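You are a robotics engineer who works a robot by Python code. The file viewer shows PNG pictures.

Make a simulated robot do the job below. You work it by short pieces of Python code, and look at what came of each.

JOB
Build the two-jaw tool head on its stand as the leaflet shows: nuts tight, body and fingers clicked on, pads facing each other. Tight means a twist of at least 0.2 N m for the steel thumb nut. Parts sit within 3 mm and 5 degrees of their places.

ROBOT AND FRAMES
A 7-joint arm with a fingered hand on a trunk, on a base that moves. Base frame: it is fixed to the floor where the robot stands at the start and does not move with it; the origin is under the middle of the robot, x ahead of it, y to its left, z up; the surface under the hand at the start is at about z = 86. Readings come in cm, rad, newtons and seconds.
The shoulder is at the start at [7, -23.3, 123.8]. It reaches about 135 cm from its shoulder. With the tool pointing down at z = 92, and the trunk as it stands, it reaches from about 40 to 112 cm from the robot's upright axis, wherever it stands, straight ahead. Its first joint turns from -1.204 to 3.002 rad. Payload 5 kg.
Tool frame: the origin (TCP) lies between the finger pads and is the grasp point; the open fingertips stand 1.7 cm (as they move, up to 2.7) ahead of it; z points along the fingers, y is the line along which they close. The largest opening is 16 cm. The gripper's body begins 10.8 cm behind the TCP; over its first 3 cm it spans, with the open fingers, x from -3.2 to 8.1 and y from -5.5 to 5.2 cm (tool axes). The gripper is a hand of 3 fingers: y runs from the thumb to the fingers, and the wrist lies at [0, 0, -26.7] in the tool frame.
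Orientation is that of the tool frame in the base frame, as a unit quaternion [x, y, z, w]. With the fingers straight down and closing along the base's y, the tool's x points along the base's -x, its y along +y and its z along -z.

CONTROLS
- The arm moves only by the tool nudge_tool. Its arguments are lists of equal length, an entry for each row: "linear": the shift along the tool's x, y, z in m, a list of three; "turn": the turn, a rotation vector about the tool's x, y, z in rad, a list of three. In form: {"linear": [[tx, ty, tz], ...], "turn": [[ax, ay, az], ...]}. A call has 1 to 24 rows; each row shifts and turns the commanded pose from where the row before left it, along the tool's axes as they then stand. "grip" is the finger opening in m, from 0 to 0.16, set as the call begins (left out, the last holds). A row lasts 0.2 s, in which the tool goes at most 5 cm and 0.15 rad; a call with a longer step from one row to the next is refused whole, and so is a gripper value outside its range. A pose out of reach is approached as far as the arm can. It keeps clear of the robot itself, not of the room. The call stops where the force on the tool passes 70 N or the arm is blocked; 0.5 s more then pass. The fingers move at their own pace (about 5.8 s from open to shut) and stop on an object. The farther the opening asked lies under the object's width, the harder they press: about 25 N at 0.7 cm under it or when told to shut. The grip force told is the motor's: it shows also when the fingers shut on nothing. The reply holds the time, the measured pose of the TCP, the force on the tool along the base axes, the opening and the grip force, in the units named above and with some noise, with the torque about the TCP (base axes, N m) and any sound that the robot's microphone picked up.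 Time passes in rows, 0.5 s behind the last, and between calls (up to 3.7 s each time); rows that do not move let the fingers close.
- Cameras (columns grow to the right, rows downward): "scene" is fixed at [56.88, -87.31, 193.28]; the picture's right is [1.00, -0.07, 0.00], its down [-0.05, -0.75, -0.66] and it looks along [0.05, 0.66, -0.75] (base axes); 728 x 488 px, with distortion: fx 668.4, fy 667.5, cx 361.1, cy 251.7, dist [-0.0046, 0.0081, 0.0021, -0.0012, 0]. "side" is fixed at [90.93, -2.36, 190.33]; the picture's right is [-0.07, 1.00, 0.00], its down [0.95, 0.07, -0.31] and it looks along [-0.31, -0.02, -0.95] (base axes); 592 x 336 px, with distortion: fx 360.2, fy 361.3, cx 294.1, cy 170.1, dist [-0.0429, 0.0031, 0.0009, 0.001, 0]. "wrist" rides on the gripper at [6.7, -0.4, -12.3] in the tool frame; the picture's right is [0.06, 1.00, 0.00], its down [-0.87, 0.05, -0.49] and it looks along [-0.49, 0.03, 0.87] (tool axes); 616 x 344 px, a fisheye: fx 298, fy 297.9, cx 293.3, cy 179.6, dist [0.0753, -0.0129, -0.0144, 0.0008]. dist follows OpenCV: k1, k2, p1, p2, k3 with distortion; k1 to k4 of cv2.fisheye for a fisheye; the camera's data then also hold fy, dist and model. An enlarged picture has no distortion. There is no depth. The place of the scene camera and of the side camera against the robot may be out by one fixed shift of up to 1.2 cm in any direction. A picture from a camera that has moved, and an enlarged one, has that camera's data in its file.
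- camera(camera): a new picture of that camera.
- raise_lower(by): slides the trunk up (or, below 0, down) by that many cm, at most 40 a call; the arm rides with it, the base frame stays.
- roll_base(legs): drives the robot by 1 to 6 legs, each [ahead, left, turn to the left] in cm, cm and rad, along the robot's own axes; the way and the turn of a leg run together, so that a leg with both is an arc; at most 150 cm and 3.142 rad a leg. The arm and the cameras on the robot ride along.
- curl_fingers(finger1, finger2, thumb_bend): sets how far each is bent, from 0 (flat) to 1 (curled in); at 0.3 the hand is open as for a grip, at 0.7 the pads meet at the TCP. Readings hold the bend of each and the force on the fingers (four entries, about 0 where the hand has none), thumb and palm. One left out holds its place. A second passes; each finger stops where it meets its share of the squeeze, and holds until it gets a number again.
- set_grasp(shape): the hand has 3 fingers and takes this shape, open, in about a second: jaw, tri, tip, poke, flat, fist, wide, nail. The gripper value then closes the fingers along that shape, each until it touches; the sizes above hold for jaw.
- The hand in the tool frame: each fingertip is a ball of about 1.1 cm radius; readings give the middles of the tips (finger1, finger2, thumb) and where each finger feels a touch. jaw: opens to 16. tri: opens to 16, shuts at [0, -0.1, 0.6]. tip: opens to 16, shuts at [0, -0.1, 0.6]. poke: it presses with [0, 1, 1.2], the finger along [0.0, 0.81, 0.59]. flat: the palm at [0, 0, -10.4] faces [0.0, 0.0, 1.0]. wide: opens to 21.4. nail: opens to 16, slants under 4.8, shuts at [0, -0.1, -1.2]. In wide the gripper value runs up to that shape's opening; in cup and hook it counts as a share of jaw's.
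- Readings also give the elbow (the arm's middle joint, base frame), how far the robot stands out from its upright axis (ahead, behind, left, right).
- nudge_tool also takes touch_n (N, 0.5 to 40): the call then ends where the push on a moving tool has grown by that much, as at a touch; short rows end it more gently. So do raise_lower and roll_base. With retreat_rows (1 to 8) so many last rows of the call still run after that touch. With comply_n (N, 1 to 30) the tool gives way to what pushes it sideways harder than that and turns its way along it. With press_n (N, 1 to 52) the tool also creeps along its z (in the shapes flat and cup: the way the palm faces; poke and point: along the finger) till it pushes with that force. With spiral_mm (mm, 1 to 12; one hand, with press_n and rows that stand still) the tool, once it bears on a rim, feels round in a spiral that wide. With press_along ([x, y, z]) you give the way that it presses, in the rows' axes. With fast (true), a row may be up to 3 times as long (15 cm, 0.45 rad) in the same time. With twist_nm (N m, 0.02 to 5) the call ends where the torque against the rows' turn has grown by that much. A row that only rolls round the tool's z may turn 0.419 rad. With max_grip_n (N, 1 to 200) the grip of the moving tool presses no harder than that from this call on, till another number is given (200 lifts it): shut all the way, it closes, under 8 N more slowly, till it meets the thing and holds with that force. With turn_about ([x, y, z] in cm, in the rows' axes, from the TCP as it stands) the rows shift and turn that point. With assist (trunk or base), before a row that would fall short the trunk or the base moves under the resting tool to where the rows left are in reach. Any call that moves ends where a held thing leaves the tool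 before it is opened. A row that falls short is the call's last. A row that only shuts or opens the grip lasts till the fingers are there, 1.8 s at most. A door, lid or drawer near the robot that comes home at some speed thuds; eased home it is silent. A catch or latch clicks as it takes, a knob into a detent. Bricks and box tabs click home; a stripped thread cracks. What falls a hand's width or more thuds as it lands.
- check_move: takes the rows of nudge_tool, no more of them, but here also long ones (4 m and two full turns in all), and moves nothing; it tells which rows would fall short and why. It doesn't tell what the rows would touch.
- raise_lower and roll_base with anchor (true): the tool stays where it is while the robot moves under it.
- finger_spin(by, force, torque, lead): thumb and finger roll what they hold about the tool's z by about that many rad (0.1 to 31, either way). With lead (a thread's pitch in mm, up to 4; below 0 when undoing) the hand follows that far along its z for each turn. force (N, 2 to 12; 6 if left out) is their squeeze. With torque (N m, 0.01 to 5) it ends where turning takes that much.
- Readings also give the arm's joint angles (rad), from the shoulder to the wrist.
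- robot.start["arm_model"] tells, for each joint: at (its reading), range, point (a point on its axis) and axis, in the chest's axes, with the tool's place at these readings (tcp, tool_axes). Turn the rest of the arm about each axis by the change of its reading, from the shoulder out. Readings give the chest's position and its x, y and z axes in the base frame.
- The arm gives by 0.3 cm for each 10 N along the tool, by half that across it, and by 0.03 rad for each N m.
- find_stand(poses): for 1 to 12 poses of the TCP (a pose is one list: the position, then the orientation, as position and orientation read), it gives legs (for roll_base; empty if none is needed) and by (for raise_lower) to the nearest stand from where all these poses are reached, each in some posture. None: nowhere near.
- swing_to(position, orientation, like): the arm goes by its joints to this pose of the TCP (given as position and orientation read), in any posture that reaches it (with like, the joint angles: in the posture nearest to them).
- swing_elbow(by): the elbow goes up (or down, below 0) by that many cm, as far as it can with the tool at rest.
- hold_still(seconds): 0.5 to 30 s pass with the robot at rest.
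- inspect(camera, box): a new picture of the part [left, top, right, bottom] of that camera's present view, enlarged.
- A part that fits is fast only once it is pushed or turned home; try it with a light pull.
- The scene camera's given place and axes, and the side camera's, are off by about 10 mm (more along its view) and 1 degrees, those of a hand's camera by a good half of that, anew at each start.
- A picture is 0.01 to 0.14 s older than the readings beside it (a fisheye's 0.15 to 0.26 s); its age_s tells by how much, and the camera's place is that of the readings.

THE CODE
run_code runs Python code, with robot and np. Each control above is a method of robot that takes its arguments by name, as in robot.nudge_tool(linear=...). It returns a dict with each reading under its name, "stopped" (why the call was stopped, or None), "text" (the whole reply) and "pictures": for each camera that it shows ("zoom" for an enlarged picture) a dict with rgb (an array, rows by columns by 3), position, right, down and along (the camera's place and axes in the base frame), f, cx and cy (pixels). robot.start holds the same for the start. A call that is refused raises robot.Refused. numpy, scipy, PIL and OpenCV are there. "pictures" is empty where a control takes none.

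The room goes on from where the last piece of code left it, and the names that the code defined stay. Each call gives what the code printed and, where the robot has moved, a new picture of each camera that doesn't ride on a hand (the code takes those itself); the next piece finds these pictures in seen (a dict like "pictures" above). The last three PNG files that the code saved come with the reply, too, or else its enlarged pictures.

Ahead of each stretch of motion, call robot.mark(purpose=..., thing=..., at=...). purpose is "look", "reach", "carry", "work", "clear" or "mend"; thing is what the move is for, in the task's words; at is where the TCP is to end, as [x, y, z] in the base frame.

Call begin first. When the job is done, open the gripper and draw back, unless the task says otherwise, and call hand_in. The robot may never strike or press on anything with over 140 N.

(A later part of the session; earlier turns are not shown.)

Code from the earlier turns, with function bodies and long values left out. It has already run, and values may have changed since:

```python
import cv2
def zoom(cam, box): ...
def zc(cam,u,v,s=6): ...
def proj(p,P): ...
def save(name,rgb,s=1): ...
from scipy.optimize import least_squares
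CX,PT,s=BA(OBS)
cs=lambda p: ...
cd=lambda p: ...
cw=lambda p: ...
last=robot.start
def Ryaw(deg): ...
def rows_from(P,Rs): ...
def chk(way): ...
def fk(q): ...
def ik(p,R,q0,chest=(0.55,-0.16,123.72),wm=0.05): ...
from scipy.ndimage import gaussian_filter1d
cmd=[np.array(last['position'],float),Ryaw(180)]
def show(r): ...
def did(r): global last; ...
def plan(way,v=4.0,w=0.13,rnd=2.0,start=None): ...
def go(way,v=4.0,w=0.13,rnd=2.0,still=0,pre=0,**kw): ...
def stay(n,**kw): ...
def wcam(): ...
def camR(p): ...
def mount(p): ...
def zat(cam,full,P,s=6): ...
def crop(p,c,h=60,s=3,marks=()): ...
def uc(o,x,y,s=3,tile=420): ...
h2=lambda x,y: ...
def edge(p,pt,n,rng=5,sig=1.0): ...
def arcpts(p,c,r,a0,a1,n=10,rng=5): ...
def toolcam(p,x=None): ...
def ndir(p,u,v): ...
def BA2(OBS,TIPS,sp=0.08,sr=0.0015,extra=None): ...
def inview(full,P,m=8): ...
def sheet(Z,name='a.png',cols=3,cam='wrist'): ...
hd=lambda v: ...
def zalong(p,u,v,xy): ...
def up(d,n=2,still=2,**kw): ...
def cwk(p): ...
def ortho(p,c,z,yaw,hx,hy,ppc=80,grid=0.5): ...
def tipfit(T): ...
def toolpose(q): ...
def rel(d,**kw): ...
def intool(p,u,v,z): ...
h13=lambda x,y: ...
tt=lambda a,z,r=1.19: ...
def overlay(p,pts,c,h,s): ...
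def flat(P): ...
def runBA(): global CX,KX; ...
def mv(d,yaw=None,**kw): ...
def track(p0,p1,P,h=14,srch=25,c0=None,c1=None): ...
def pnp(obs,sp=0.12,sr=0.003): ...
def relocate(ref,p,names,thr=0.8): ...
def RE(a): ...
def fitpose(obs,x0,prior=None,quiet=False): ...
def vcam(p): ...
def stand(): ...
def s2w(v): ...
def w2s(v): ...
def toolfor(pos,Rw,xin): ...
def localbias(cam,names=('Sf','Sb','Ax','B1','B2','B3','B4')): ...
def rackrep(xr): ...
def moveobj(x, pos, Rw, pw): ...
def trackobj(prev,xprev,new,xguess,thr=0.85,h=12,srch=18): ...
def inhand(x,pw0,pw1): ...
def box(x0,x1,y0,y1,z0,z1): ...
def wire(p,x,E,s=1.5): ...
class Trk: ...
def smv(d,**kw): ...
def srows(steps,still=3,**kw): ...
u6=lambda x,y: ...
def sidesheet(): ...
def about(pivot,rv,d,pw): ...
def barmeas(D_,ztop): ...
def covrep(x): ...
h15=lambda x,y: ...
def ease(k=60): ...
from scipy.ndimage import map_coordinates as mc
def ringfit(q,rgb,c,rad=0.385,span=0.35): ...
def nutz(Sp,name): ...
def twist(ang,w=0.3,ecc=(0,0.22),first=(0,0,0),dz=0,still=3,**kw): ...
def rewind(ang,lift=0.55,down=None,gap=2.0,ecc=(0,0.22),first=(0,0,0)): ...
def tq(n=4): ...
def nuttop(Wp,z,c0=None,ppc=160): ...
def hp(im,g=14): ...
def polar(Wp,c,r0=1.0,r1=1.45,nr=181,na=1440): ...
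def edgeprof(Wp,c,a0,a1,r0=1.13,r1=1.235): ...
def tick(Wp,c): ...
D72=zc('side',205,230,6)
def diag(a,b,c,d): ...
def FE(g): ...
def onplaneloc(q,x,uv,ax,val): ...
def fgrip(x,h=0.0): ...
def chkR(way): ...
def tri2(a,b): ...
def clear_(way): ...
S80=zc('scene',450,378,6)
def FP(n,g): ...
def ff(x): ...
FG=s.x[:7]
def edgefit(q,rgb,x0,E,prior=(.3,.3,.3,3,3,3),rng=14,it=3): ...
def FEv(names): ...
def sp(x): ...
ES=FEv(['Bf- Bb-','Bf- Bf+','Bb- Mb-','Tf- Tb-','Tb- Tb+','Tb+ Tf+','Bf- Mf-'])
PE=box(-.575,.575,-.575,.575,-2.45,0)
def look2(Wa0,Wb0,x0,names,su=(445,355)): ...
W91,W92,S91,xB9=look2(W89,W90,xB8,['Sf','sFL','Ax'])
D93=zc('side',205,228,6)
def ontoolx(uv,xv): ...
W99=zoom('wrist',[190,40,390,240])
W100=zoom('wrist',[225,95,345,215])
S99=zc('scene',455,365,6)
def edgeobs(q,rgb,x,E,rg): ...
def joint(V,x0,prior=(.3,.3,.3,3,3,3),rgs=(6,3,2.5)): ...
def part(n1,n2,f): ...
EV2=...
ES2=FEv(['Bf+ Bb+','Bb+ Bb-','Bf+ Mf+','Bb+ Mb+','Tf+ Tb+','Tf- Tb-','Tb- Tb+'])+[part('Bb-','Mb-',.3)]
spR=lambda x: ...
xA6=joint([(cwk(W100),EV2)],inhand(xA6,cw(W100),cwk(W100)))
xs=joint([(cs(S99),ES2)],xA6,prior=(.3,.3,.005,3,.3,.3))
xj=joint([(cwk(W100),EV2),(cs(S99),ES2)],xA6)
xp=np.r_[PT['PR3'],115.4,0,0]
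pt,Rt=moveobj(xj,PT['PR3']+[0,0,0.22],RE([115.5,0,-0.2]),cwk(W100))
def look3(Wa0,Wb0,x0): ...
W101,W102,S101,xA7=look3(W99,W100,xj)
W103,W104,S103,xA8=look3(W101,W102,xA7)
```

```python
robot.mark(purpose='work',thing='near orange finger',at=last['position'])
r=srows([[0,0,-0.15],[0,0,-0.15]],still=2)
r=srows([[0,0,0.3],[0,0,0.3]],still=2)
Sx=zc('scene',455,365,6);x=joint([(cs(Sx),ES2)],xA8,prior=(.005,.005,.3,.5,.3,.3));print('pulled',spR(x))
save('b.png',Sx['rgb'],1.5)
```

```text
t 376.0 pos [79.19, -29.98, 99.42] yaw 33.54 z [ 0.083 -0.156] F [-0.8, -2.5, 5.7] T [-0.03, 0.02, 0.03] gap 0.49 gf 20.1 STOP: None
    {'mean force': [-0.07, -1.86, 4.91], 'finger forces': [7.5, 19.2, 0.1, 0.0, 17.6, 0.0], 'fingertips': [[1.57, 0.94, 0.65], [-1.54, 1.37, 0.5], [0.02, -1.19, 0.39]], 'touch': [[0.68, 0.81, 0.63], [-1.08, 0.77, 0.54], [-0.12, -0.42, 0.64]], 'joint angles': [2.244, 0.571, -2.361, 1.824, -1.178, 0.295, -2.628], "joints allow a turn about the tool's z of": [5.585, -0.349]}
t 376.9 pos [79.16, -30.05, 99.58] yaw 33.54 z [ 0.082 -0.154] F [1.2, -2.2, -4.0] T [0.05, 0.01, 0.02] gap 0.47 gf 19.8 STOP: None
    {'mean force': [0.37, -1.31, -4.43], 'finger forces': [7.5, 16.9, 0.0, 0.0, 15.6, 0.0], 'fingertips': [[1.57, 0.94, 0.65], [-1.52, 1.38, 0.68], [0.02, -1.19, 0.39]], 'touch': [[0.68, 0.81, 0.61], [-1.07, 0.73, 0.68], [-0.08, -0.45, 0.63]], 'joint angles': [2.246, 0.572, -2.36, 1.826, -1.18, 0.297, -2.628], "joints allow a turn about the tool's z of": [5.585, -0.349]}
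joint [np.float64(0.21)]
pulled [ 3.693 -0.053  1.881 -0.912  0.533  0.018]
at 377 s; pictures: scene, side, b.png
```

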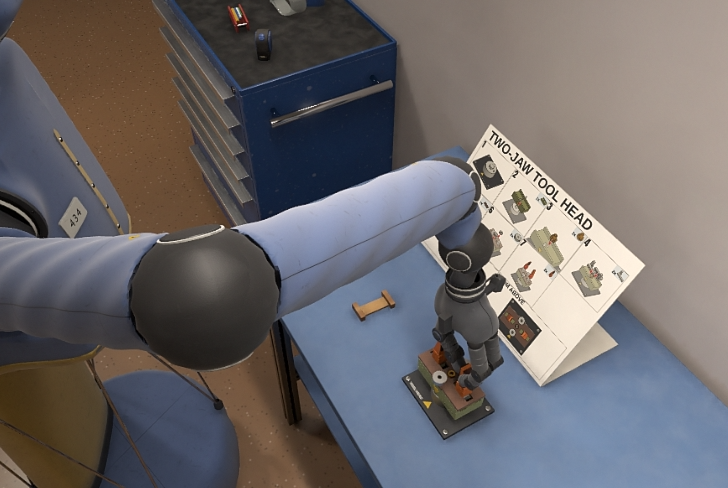

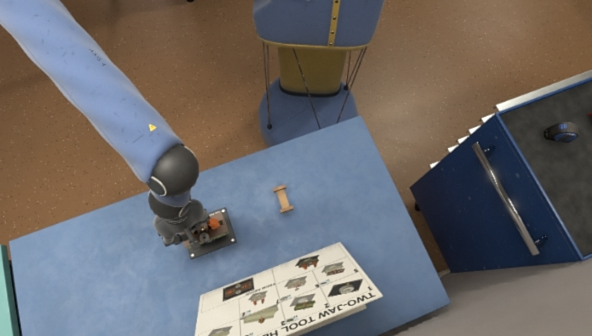

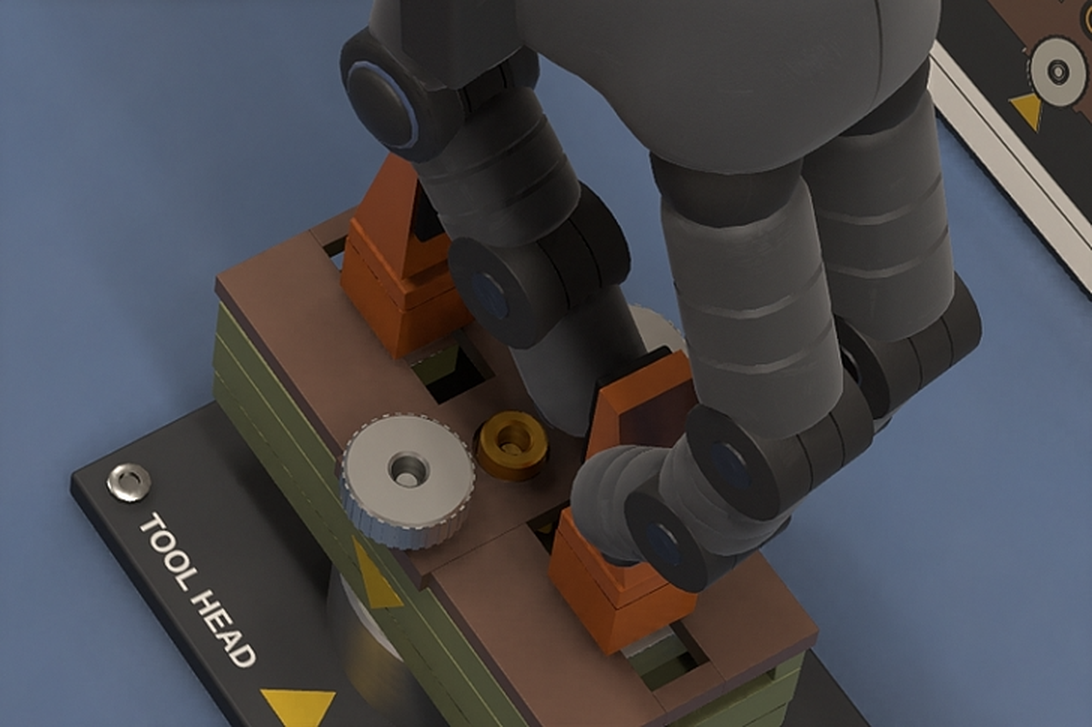

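```python
robot.mark(purpose='clear',thing='near orange finger',at=[66,-15,112])
r=srows([[0,0,-0.2]],still=0)
r=go([(cmd[0]+[0,0,4.2],None)],v=1.5,pre=3,grip=0.016)
r=go([(cmd[0]+[-1,1,4],Ryaw(30)),([66,-15,112],Ryaw(25))],v=3.5,rnd=2.5,still=2,grip=0.08)
SE=zc('scene',452,368,6);DE=zc('side',205,228,6);save('b.png',SE['rgb'],1.5);save('c.png',DE['rgb'],1.5)
LE=zc('scene',516,325,6);save('a.png',LE['rgb'],1.5)
```

```text
t 377.5 pos [79.13, -30.05, 99.56] yaw 33.54 z [ 0.083 -0.156] F [1.3, -1.3, -2.1] T [0.06, 0.0, 0.06] gap 0.47 gf 19.9 STOP: None
    {'finger forces': [8.0, 17.5, 0.1, 0.0, 15.7, 0.0], 'fingertips': [[1.57, 0.94, 0.65], [-1.52, 1.38, 0.68], [0.02, -1.19, 0.39]], 'touch': [[0.69, 0.78, 0.64], [-1.1, 0.82, 0.63], [-0.07, -0.38, 0.65]], 'joint angles': [2.246, 0.572, -2.36, 1.827, -1.178, 0.293, -2.627], "joints allow a turn about the tool's z of": [5.585, -0.349]}
t 380.2 pos [79.08, -30.03, 103.81] yaw 33.54 z [ 0.083 -0.156] F [0.8, 0.7, 1.2] T [0.03, -0.01, 0.0] gap 1.64 gf 0.0 STOP: None
    {'finger forces': [0.1, 0.1, 0.0, 0.0, 0.1, 0.1], 'fingertips': [[1.53, 1.78, 0.56], [-1.49, 1.85, 0.59], [0.01, -1.9, 0.47]], 'joint angles': [2.293, 0.572, -2.342, 1.813, -1.222, 0.346, -2.653], "joints allow a turn about the tool's z of": [5.585, -0.349]}
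t 382.5 pos [65.8, -14.99, 111.93] yaw 25.29 z [ 0.003 -0.003] F [0.5, -1.0, 0.0] T [-0.03, -0.01, 0.0] gap 7.95 gf 0.0 STOP: None
    {'mean force': [-0.25, 0.04, -0.11], 'finger forces': [0.0, 0.1, 0.1, 0.1, 0.0, 0.0], 'fingertips': [[1.49, 4.94, 0.61], [-1.49, 4.99, 0.59], [0.04, -5.21, 0.43]], 'joint angles': [2.377, 0.565, -2.107, 2.04, -1.22, 0.555, -2.192], "joints allow a turn about the tool's z of": [5.236, -0.873]}
at 383 s; pictures: scene, side, b.png, c.png, a.png
```

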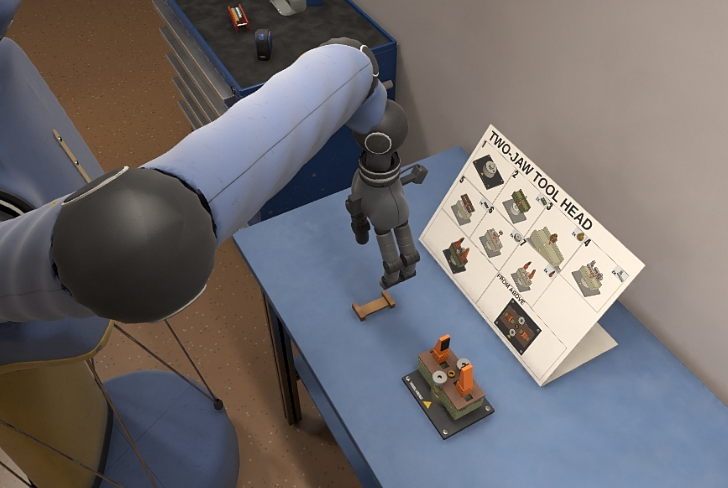

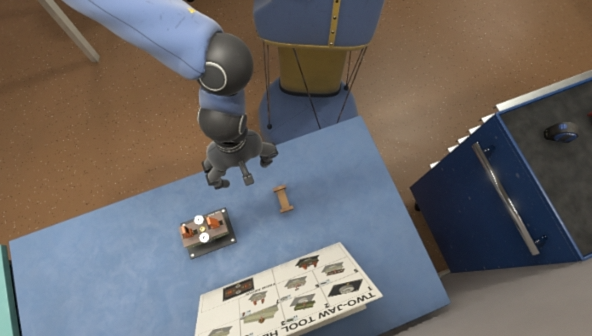

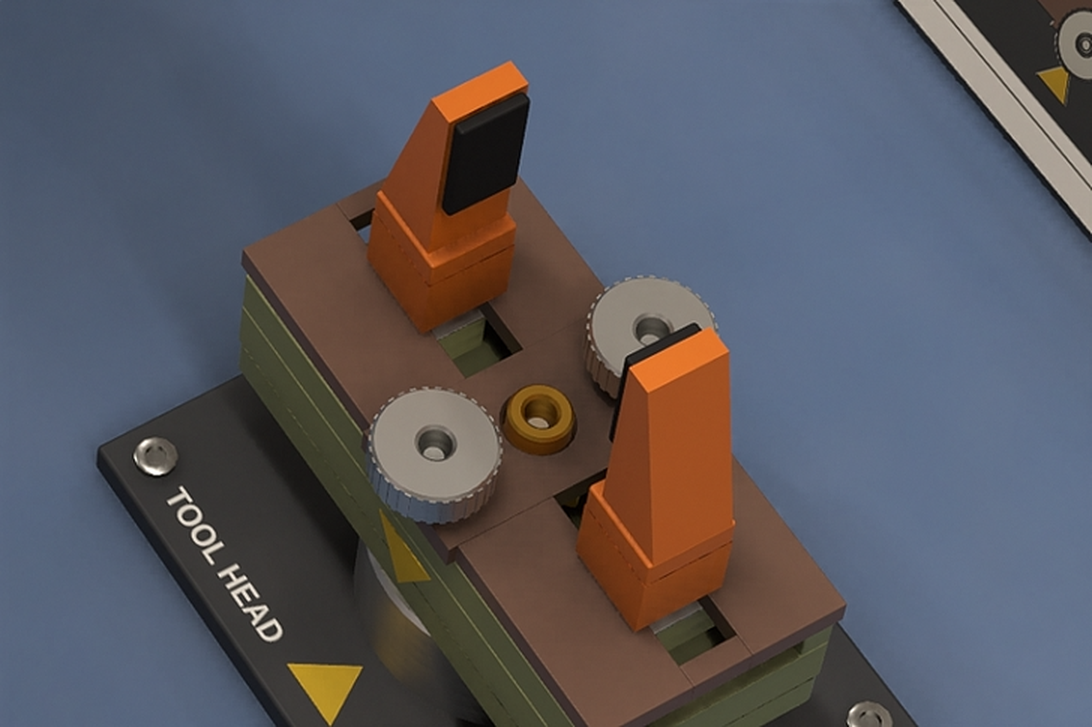

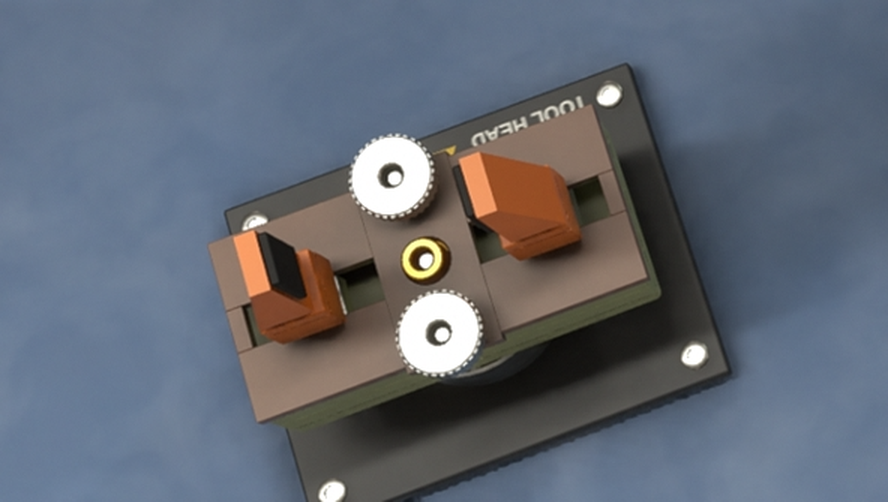

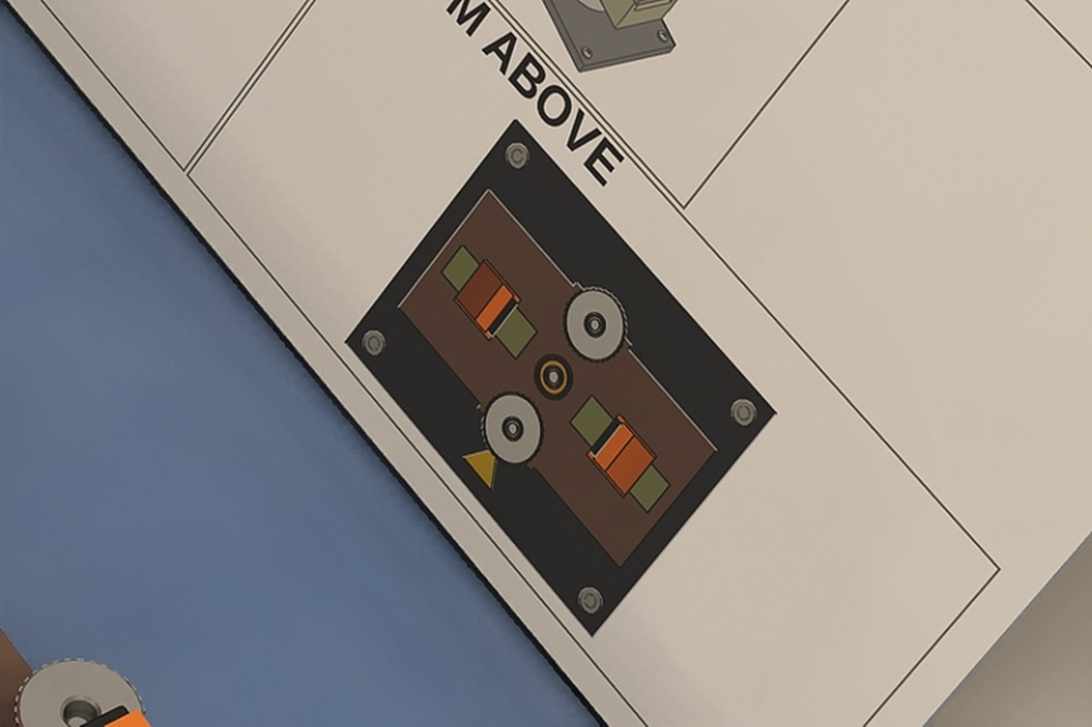

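```python
TOP=FEv(['Tf- Tb-','Tb- Tb+','Tb+ Tf+','Tf+ Tf-'])
xL=joint([(cs(SE),ES),(cd(DE),TOP+FEv(['Bf+ Bb+','Bb+ Bb-']))],xB9,rgs=(4,2.5,2));print('left',sp(xL))
xR=joint([(cs(SE),ES2),(cd(DE),TOP+FEv(['Bf- Bb-','Bf+ Bf-']))],xA8,rgs=(4,2.5,2));print('right',spR(xR))
print('nuts',nutz(S80,'Sb'),nutz(SE,'Sf'))
def tickD(Dp,n):
    q=cd(Dp);c=PT[n].copy();c[2]=s2w([0,0,2.97])[2];c,_=ringfit(q,Dp['rgb'],c,span=0.14)
    a=np.radians(np.arange(1440)/4);v=0
    for rr in (1.24,1.27,1.30):
        uv=proj(q,c+rr*np.stack([np.cos(a+np.radians(295.1)),np.sin(a+np.radians(295.1)),0*a],1));v=v+mc(Dp['rgb'].astype(float).mean(2),[uv[:,1],uv[:,0]],order=1)
    z=np.mean((v-v.mean())*np.exp(32j*a));return round(float(np.degrees(np.angle(z))/32%11.25),2)
print('knurl phase back',[tickD(p,'Sb') for p in (D72,D93,DE)],'front',[tickD(p,'Sf') for p in (D93,DE)])
src=np.float32([(517,156),(743,412),(590,600),(374,343)]);dst=np.float32([w2s(PT[n])[:2] for n in ('sBL','sBR','sFR','sFL')])
Hh=cv2.getPerspectiveTransform(src,dst)
for nm,pts in (('L',[(485,259),(522,300),(490,339),(454,298)]),('R',[(622,415),(657,456),(625,497),(587,454)]),('nuts',[(595,324)]),('nuts',[(513,428)])):
    print('leaflet',nm,cv2.perspectiveTransform(np.float32([pts]),Hh)[0].mean(0))
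```

```text
joint [np.float64(0.12), np.float64(0.17)]
left [-3.729  0.085  1.915 -0.815 -0.098 -0.064]
joint [np.float64(0.06), np.float64(0.23)]
right [ 3.752 -0.069  1.919 -0.961  0.103 -0.002]
nuts (np.float64(3.02), array([445.89, 161.93]), np.float64(0.56)) (np.float64(3.025), array([289.42, 296.51]), np.float64(0.58))
knurl phase back [9.89, 10.16, 10.19] front [8.68, 8.7]
leaflet L [-3.703  0.038]
leaflet R [3.747 0.032]
leaflet nuts [0.001 2.569]
leaflet nuts [ 0.001 -2.533]
at 383 s; pictures: none, as the robot has not moved
```

Request:
hand_in()

```text
Handed in.
```

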